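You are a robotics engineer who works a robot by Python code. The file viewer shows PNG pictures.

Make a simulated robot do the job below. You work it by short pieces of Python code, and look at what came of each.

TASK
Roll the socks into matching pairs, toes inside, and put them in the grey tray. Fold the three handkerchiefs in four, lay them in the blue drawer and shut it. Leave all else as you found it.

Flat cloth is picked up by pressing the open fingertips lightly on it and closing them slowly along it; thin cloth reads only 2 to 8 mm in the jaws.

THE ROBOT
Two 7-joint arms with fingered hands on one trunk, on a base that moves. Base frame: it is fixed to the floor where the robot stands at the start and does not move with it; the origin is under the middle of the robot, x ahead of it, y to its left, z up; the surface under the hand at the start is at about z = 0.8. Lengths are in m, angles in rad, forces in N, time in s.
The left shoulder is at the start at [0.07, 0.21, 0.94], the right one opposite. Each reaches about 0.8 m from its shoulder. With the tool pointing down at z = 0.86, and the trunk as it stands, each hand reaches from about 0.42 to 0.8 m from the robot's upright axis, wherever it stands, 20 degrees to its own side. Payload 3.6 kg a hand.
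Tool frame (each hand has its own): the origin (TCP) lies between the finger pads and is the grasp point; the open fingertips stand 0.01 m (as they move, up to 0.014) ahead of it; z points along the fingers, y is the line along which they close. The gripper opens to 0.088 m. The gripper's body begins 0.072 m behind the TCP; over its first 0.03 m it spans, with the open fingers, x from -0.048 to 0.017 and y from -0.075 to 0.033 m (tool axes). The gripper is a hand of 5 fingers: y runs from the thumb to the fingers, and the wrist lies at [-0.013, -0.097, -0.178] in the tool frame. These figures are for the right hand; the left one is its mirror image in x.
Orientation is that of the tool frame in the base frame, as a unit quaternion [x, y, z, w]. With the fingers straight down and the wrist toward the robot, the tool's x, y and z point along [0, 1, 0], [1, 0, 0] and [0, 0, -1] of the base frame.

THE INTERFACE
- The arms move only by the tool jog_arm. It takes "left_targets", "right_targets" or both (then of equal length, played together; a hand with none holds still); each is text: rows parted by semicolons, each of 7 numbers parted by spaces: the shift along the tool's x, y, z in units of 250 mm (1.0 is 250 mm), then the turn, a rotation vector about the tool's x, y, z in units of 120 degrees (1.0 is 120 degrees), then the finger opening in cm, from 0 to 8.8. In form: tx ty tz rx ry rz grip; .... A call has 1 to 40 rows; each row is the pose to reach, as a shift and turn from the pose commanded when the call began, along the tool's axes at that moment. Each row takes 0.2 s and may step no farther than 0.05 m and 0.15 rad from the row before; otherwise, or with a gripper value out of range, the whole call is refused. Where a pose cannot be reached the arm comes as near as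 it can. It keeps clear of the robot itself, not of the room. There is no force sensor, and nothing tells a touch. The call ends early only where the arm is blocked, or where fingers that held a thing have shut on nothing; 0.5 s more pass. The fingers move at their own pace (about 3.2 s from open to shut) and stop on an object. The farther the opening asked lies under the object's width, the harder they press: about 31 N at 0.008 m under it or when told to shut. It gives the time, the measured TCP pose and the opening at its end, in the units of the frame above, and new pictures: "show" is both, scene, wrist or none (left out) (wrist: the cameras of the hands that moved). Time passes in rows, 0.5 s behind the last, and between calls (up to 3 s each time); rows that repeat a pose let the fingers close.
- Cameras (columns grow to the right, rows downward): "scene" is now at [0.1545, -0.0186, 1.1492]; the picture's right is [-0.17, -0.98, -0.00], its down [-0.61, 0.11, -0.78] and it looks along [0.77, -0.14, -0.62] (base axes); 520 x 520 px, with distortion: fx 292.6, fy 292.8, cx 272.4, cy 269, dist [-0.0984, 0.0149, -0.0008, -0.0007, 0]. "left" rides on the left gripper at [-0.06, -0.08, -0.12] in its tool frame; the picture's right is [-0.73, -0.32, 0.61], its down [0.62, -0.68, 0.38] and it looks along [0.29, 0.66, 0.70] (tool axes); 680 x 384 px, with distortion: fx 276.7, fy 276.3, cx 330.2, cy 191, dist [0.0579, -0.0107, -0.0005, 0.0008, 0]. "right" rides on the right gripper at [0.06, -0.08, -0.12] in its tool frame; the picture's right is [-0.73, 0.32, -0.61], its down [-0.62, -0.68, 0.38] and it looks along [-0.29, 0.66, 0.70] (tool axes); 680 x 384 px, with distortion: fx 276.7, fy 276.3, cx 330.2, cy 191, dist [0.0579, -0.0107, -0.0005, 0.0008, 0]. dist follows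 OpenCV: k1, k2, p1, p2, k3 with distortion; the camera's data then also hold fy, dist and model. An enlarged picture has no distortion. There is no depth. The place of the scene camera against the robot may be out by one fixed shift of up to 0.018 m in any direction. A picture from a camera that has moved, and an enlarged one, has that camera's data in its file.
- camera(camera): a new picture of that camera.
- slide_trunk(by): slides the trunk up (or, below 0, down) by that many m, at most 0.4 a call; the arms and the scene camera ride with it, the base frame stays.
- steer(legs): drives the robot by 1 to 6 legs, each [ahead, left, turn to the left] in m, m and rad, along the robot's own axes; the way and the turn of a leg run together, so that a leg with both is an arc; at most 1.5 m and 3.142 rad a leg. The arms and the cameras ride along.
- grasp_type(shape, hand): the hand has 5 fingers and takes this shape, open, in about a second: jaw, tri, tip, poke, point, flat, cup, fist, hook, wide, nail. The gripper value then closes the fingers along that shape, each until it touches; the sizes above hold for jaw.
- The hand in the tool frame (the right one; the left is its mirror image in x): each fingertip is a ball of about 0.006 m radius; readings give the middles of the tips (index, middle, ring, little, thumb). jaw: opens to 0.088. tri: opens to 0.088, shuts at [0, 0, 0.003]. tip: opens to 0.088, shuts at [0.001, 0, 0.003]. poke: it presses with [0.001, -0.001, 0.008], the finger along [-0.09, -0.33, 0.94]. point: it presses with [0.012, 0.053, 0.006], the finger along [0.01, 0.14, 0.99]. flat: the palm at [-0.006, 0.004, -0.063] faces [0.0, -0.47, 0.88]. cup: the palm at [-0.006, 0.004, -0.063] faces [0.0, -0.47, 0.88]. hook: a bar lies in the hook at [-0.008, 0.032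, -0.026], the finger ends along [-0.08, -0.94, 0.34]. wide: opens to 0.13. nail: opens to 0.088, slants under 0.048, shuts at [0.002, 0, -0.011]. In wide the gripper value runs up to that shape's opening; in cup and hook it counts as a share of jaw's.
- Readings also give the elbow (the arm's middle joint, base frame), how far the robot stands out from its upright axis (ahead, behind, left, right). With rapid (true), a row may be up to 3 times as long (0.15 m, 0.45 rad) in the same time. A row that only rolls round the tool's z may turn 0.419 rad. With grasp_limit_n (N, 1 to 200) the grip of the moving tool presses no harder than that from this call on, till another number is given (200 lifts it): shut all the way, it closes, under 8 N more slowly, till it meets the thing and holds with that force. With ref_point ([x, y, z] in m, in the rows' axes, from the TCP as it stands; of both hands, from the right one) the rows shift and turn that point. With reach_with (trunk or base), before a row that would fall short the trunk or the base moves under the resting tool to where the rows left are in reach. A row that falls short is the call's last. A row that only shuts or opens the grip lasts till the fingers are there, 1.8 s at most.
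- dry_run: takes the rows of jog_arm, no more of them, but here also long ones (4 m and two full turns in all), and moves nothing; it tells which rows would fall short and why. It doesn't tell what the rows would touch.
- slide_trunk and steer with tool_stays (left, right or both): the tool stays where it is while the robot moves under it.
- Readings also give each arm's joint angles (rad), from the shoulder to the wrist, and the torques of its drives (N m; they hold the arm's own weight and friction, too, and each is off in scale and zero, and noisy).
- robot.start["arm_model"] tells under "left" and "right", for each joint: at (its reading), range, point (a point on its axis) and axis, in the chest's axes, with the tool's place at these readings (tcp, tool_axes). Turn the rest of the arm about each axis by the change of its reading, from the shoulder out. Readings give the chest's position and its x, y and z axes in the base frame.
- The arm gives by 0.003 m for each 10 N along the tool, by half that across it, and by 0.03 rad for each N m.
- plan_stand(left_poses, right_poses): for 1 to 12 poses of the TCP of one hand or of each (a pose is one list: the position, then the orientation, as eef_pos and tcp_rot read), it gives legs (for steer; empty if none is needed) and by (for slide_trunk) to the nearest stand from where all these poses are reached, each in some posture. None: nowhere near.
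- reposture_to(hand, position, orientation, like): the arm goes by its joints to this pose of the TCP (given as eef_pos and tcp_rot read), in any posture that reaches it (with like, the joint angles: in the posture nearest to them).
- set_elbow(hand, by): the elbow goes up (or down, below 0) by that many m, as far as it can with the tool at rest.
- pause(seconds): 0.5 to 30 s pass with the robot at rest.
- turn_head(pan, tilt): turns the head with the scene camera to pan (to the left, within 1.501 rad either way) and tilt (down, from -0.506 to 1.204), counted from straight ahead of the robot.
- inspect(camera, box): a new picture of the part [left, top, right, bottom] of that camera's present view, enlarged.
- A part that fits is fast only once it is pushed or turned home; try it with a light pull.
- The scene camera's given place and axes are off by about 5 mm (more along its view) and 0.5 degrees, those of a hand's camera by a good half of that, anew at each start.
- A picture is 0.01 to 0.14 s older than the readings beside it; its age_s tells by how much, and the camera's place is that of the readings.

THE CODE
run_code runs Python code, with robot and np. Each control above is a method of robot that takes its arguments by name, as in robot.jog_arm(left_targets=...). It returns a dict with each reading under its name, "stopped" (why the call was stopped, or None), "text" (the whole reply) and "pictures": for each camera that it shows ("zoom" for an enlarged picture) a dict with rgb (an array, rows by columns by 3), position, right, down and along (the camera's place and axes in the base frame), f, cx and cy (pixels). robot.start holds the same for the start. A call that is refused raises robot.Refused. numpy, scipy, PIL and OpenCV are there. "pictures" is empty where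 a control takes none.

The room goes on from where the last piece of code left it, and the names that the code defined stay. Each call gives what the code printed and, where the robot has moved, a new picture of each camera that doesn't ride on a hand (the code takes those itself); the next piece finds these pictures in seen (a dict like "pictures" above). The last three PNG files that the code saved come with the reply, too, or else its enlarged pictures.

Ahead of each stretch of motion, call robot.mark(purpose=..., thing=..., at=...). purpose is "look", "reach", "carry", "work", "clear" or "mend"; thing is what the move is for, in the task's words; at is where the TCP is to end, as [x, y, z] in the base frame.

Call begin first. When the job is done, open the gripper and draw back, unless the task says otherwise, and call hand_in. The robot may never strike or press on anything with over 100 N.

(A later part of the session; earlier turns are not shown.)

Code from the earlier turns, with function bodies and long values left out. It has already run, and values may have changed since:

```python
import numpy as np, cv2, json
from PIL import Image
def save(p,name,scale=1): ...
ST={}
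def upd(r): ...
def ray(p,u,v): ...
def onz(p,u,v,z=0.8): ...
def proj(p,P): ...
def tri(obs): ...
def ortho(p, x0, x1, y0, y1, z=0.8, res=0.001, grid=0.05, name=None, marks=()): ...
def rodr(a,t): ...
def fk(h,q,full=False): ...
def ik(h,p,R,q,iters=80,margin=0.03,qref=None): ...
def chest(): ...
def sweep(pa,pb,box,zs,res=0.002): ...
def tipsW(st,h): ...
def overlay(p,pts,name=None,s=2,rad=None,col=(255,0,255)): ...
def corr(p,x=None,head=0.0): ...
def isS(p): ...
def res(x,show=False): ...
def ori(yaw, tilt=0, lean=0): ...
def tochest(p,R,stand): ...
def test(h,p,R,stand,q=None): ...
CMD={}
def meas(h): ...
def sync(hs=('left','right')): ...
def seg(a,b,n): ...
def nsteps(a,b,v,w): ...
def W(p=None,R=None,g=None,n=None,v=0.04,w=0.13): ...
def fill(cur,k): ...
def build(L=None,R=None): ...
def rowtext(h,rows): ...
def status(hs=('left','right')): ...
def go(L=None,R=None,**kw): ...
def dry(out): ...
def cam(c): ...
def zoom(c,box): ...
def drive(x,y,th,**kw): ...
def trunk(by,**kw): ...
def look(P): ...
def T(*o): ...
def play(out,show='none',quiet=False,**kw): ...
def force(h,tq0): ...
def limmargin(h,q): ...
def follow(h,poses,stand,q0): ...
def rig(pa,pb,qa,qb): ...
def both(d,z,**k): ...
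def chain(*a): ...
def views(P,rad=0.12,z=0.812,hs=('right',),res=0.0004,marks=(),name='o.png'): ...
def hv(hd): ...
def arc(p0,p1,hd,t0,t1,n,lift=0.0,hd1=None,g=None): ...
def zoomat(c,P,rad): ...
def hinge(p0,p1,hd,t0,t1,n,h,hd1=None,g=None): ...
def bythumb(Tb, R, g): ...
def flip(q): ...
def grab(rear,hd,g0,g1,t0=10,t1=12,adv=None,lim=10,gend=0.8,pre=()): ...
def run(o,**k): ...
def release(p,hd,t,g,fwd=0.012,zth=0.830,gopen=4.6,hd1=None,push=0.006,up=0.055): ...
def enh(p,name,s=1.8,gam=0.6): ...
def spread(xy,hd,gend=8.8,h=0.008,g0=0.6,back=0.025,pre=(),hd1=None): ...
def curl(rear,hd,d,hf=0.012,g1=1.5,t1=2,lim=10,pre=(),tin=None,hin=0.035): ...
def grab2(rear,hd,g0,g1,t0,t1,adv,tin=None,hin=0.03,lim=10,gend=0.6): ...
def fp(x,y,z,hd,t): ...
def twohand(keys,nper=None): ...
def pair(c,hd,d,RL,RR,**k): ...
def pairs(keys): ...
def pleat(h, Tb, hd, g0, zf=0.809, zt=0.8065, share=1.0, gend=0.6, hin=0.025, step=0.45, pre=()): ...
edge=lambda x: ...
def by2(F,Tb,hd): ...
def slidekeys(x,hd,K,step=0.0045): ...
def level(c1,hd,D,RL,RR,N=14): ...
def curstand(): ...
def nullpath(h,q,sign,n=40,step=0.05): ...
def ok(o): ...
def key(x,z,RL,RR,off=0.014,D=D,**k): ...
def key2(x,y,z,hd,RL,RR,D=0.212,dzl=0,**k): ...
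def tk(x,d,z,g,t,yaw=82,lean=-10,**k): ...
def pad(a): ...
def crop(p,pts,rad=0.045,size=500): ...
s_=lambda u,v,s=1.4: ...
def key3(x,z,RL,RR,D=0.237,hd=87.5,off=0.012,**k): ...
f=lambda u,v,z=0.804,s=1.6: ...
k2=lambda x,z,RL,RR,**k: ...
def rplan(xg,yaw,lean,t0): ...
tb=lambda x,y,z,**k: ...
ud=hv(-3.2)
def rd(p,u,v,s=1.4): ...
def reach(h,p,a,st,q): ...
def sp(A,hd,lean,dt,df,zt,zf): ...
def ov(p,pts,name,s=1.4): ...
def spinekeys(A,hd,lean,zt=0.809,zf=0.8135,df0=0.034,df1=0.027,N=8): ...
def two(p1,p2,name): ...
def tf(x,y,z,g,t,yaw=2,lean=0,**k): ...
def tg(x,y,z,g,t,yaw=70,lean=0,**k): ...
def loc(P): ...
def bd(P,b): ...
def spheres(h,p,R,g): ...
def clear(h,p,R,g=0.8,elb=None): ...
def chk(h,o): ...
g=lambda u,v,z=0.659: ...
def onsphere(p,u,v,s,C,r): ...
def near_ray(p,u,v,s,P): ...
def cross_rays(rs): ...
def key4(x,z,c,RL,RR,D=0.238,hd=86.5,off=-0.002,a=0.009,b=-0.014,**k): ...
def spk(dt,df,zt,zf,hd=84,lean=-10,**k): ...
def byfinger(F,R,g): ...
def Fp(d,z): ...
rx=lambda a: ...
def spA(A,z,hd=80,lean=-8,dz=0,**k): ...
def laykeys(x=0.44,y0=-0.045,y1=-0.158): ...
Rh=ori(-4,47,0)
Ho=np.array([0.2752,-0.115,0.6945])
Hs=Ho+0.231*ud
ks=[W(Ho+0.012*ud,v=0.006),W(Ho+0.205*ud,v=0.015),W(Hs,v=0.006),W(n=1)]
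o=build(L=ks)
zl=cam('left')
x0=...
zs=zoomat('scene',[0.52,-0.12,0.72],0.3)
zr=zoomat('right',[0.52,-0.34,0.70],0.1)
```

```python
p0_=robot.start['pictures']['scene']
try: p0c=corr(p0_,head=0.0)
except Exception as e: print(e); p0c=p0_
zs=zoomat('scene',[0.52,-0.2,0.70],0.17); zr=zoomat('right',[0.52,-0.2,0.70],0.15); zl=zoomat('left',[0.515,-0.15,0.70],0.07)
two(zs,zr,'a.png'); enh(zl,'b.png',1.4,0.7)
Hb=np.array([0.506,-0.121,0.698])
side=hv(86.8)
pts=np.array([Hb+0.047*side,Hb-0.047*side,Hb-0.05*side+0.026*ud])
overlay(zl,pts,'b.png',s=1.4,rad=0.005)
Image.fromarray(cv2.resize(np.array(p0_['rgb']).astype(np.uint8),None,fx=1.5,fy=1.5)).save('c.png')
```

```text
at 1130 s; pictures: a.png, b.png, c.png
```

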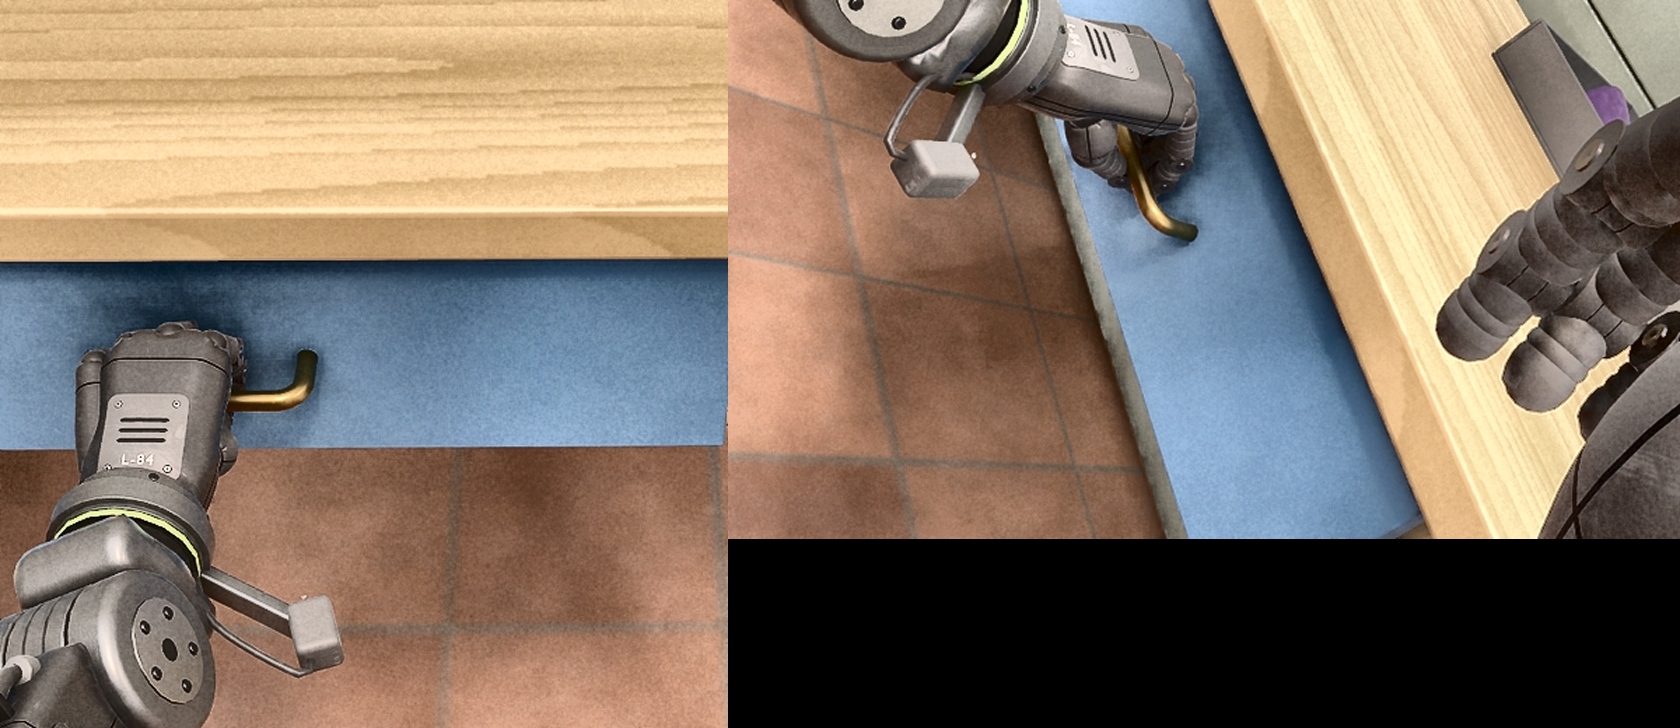

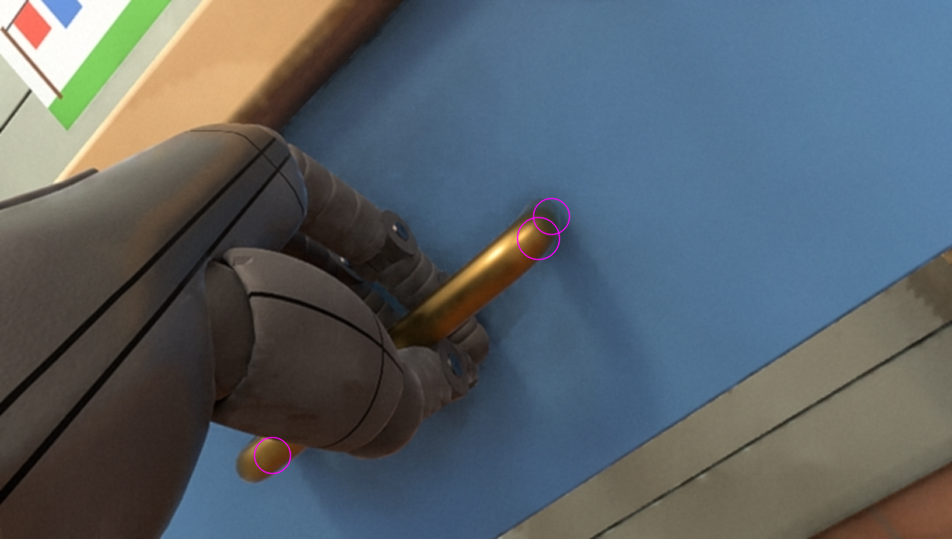

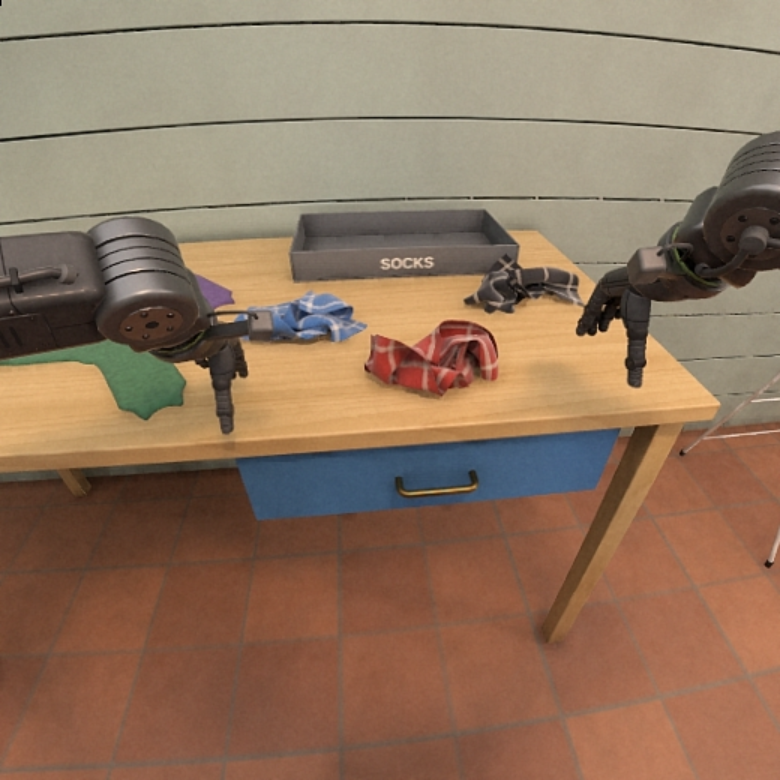

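```python
X=T((zs,308,357,1.4),(zr,1190-728,233,1.4),(zl,545,212,1.4))
def hit(p,u,v,s,z):
    d=rd(p,u,v,s); o=np.array(p['position']); return o+d*(z-o[2])/d[2]
print('start post',hit(p0c,473,475,1.5,X[2]),'now',hit(zs,308,357,1.4,X[2]))
print('start bottom edge',hit(p0c,430,505,1.5,0.635),'now',hit(zs,308,448,1.4,0.635))
```

```text
[ 0.5288 -0.1714  0.6992] [2.3 2.8 0.8]
start post [ 0.5248 -0.1704  0.6992] now [ 0.532  -0.171   0.6992]
start bottom edge [ 0.5348 -0.1156  0.635 ] now [ 0.5324 -0.163   0.635 ]
at 1130 s; pictures: none, as the robot has not moved
```

```python
robot.mark(purpose='clear',thing='blue drawer',at=[0.27,0.03,0.90])
Pk=np.array([0.5085,-0.1288,0.6965])
Lk=[W(np.array([0.516,-0.129,0.6915]),g=0.9,n=3),W(Pk,g=2.5,n=4),W(Pk-0.035*Rh[:,2],g=2.9,v=0.01),W(np.array([0.41,-0.09,0.78]),g=5,v=0.03),W(np.array([0.27,0.03,0.90]),ori(-25,35,-5),g=8.8,v=0.035)]
o=build(L=Lk,R=[W(),W(),W(),W(g=6),W(g=8.8)]); run(o,grasp_limit_n=35); status()
zs=zoomat('scene',[0.52,-0.2,0.70],0.17); zr=zoomat('right',[0.52,-0.2,0.70],0.15); two(zs,zr,'a.png')
zt=zoomat('scene',[1.0,-0.17,0.83],0.2); enh(zt,'b.png',1.6,0.8)
```

```text
left p [0.2675 0.0307 0.9003] err mm [-2.5  0.7  0.3] 0.2deg w 0.0877 q [-0.42  0.87  0.44  2.19  1.36 -0.64 -0.29] elb [-0.165, 0.188, 0.922]
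right p [ 0.2114 -0.4266  0.9289] err mm [-1.4 -0.2  0.5] 0.2deg w 0.0829 q [ 1.02  1.36 -1.24  2.51  0.62 -0.61  0.66] elb [-0.077, -0.775, 1.066]
left p [0.2675 0.0307 0.9003] err mm [-2.5  0.7  0.3] 0.2deg w 0.0877 q [-0.42  0.87  0.44  2.19  1.36 -0.64 -0.29] elb [-0.165, 0.188, 0.922]
right p [ 0.2114 -0.4266  0.9289] err mm [-1.4 -0.2  0.5] 0.2deg w 0.0829 q [ 1.02  1.36 -1.24  2.51  0.62 -0.61  0.66] elb [-0.077, -0.775, 1.066]
at 1135 s; pictures: scene, a.png, b.png
```

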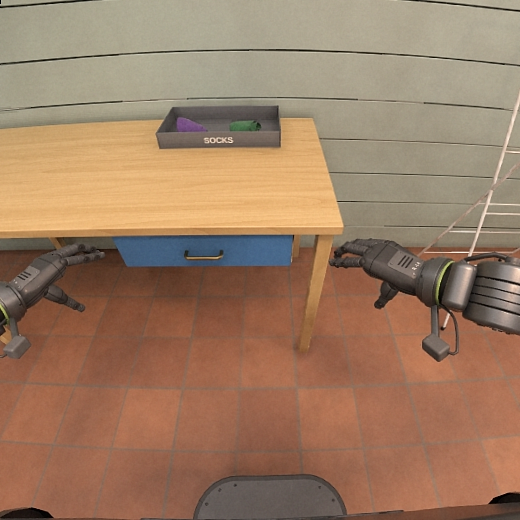

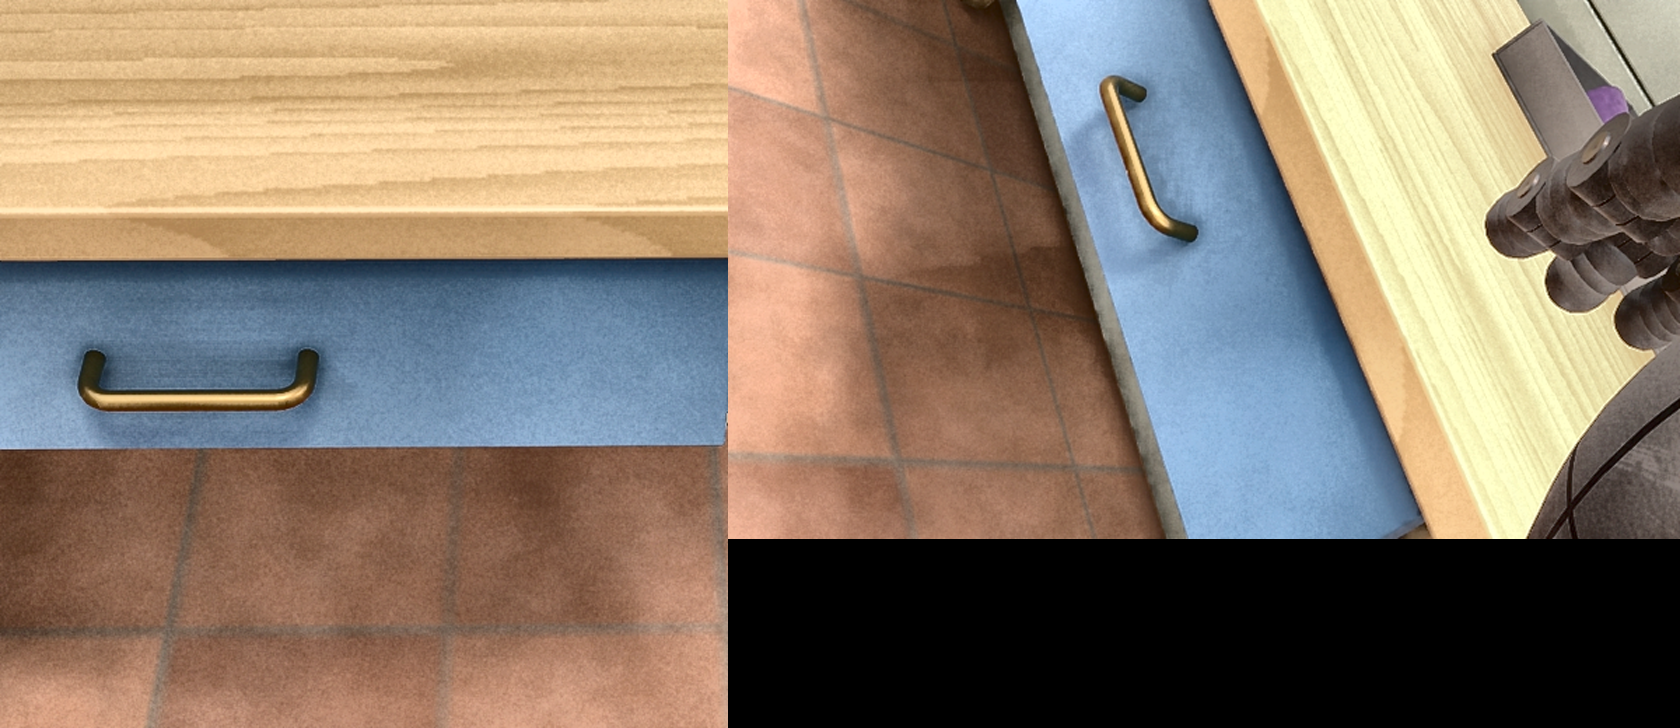

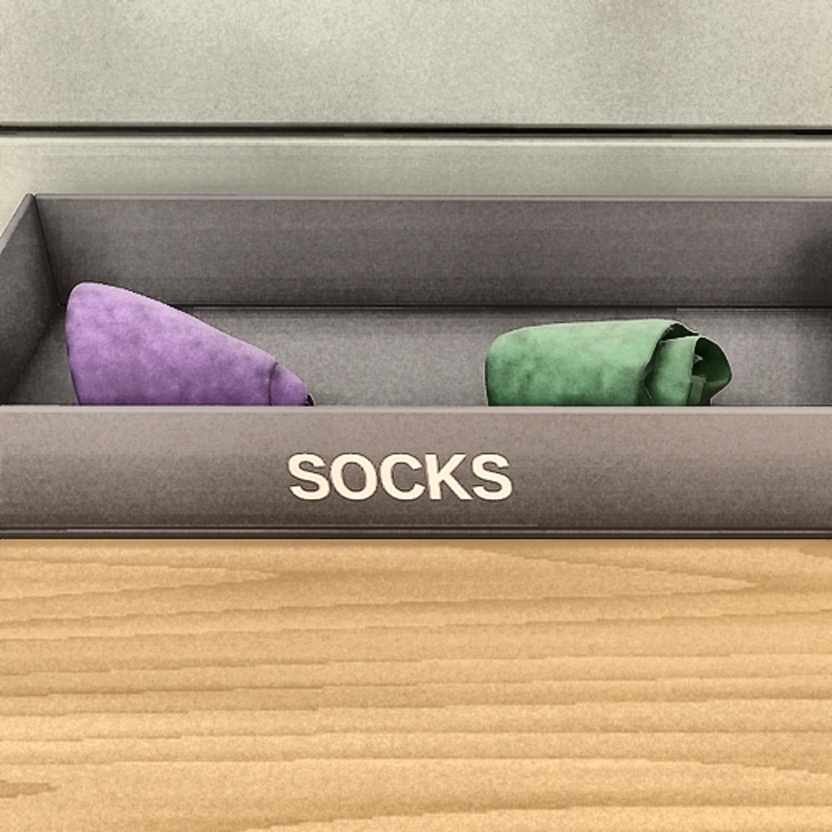

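```python
robot.mark(purpose='look',thing='socks',at=list(map(float,ST['left_eef_pos'])))
r=robot.turn_head(pan=0.55,tilt=0.6); p=r['pictures']['scene']
Image.fromarray(cv2.resize(np.array(p['rgb']).astype(np.uint8),None,fx=1.7,fy=1.7,interpolation=cv2.INTER_CUBIC)).save('a.png')
```

```text
at 1137 s; pictures: scene, a.png
```

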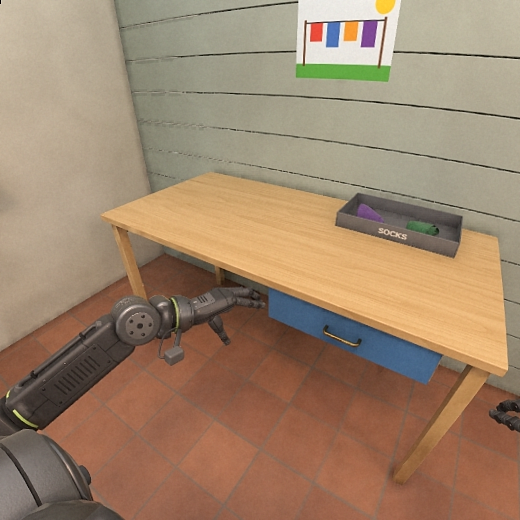

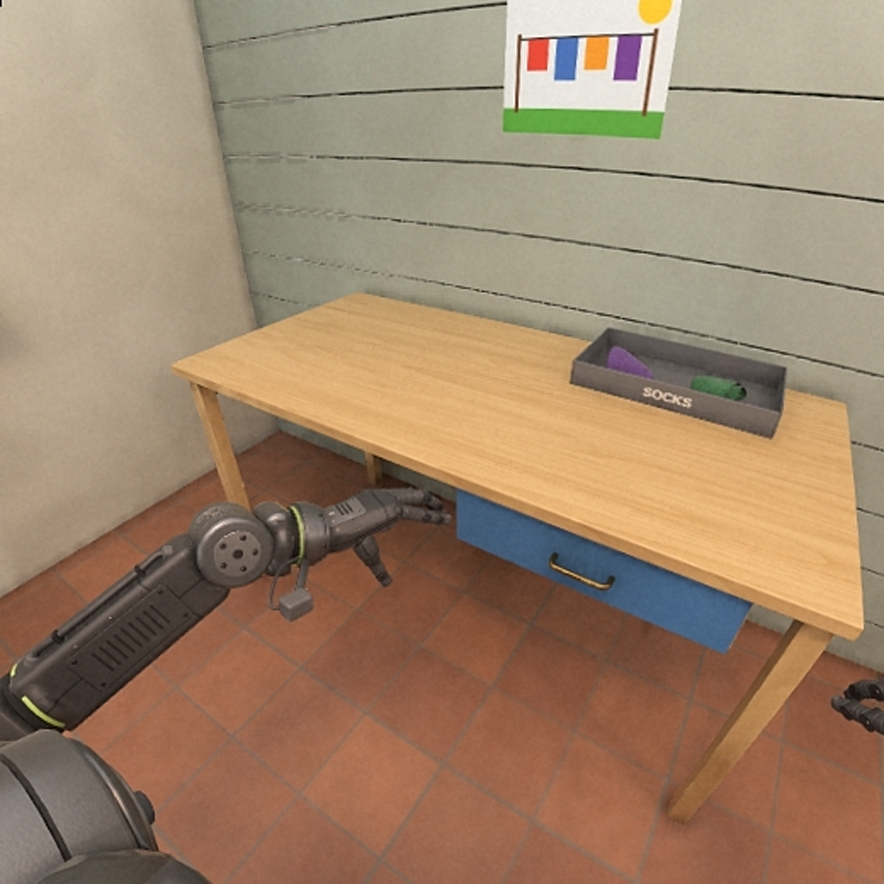

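Request:
hand_in()

```text
Handed in.
```

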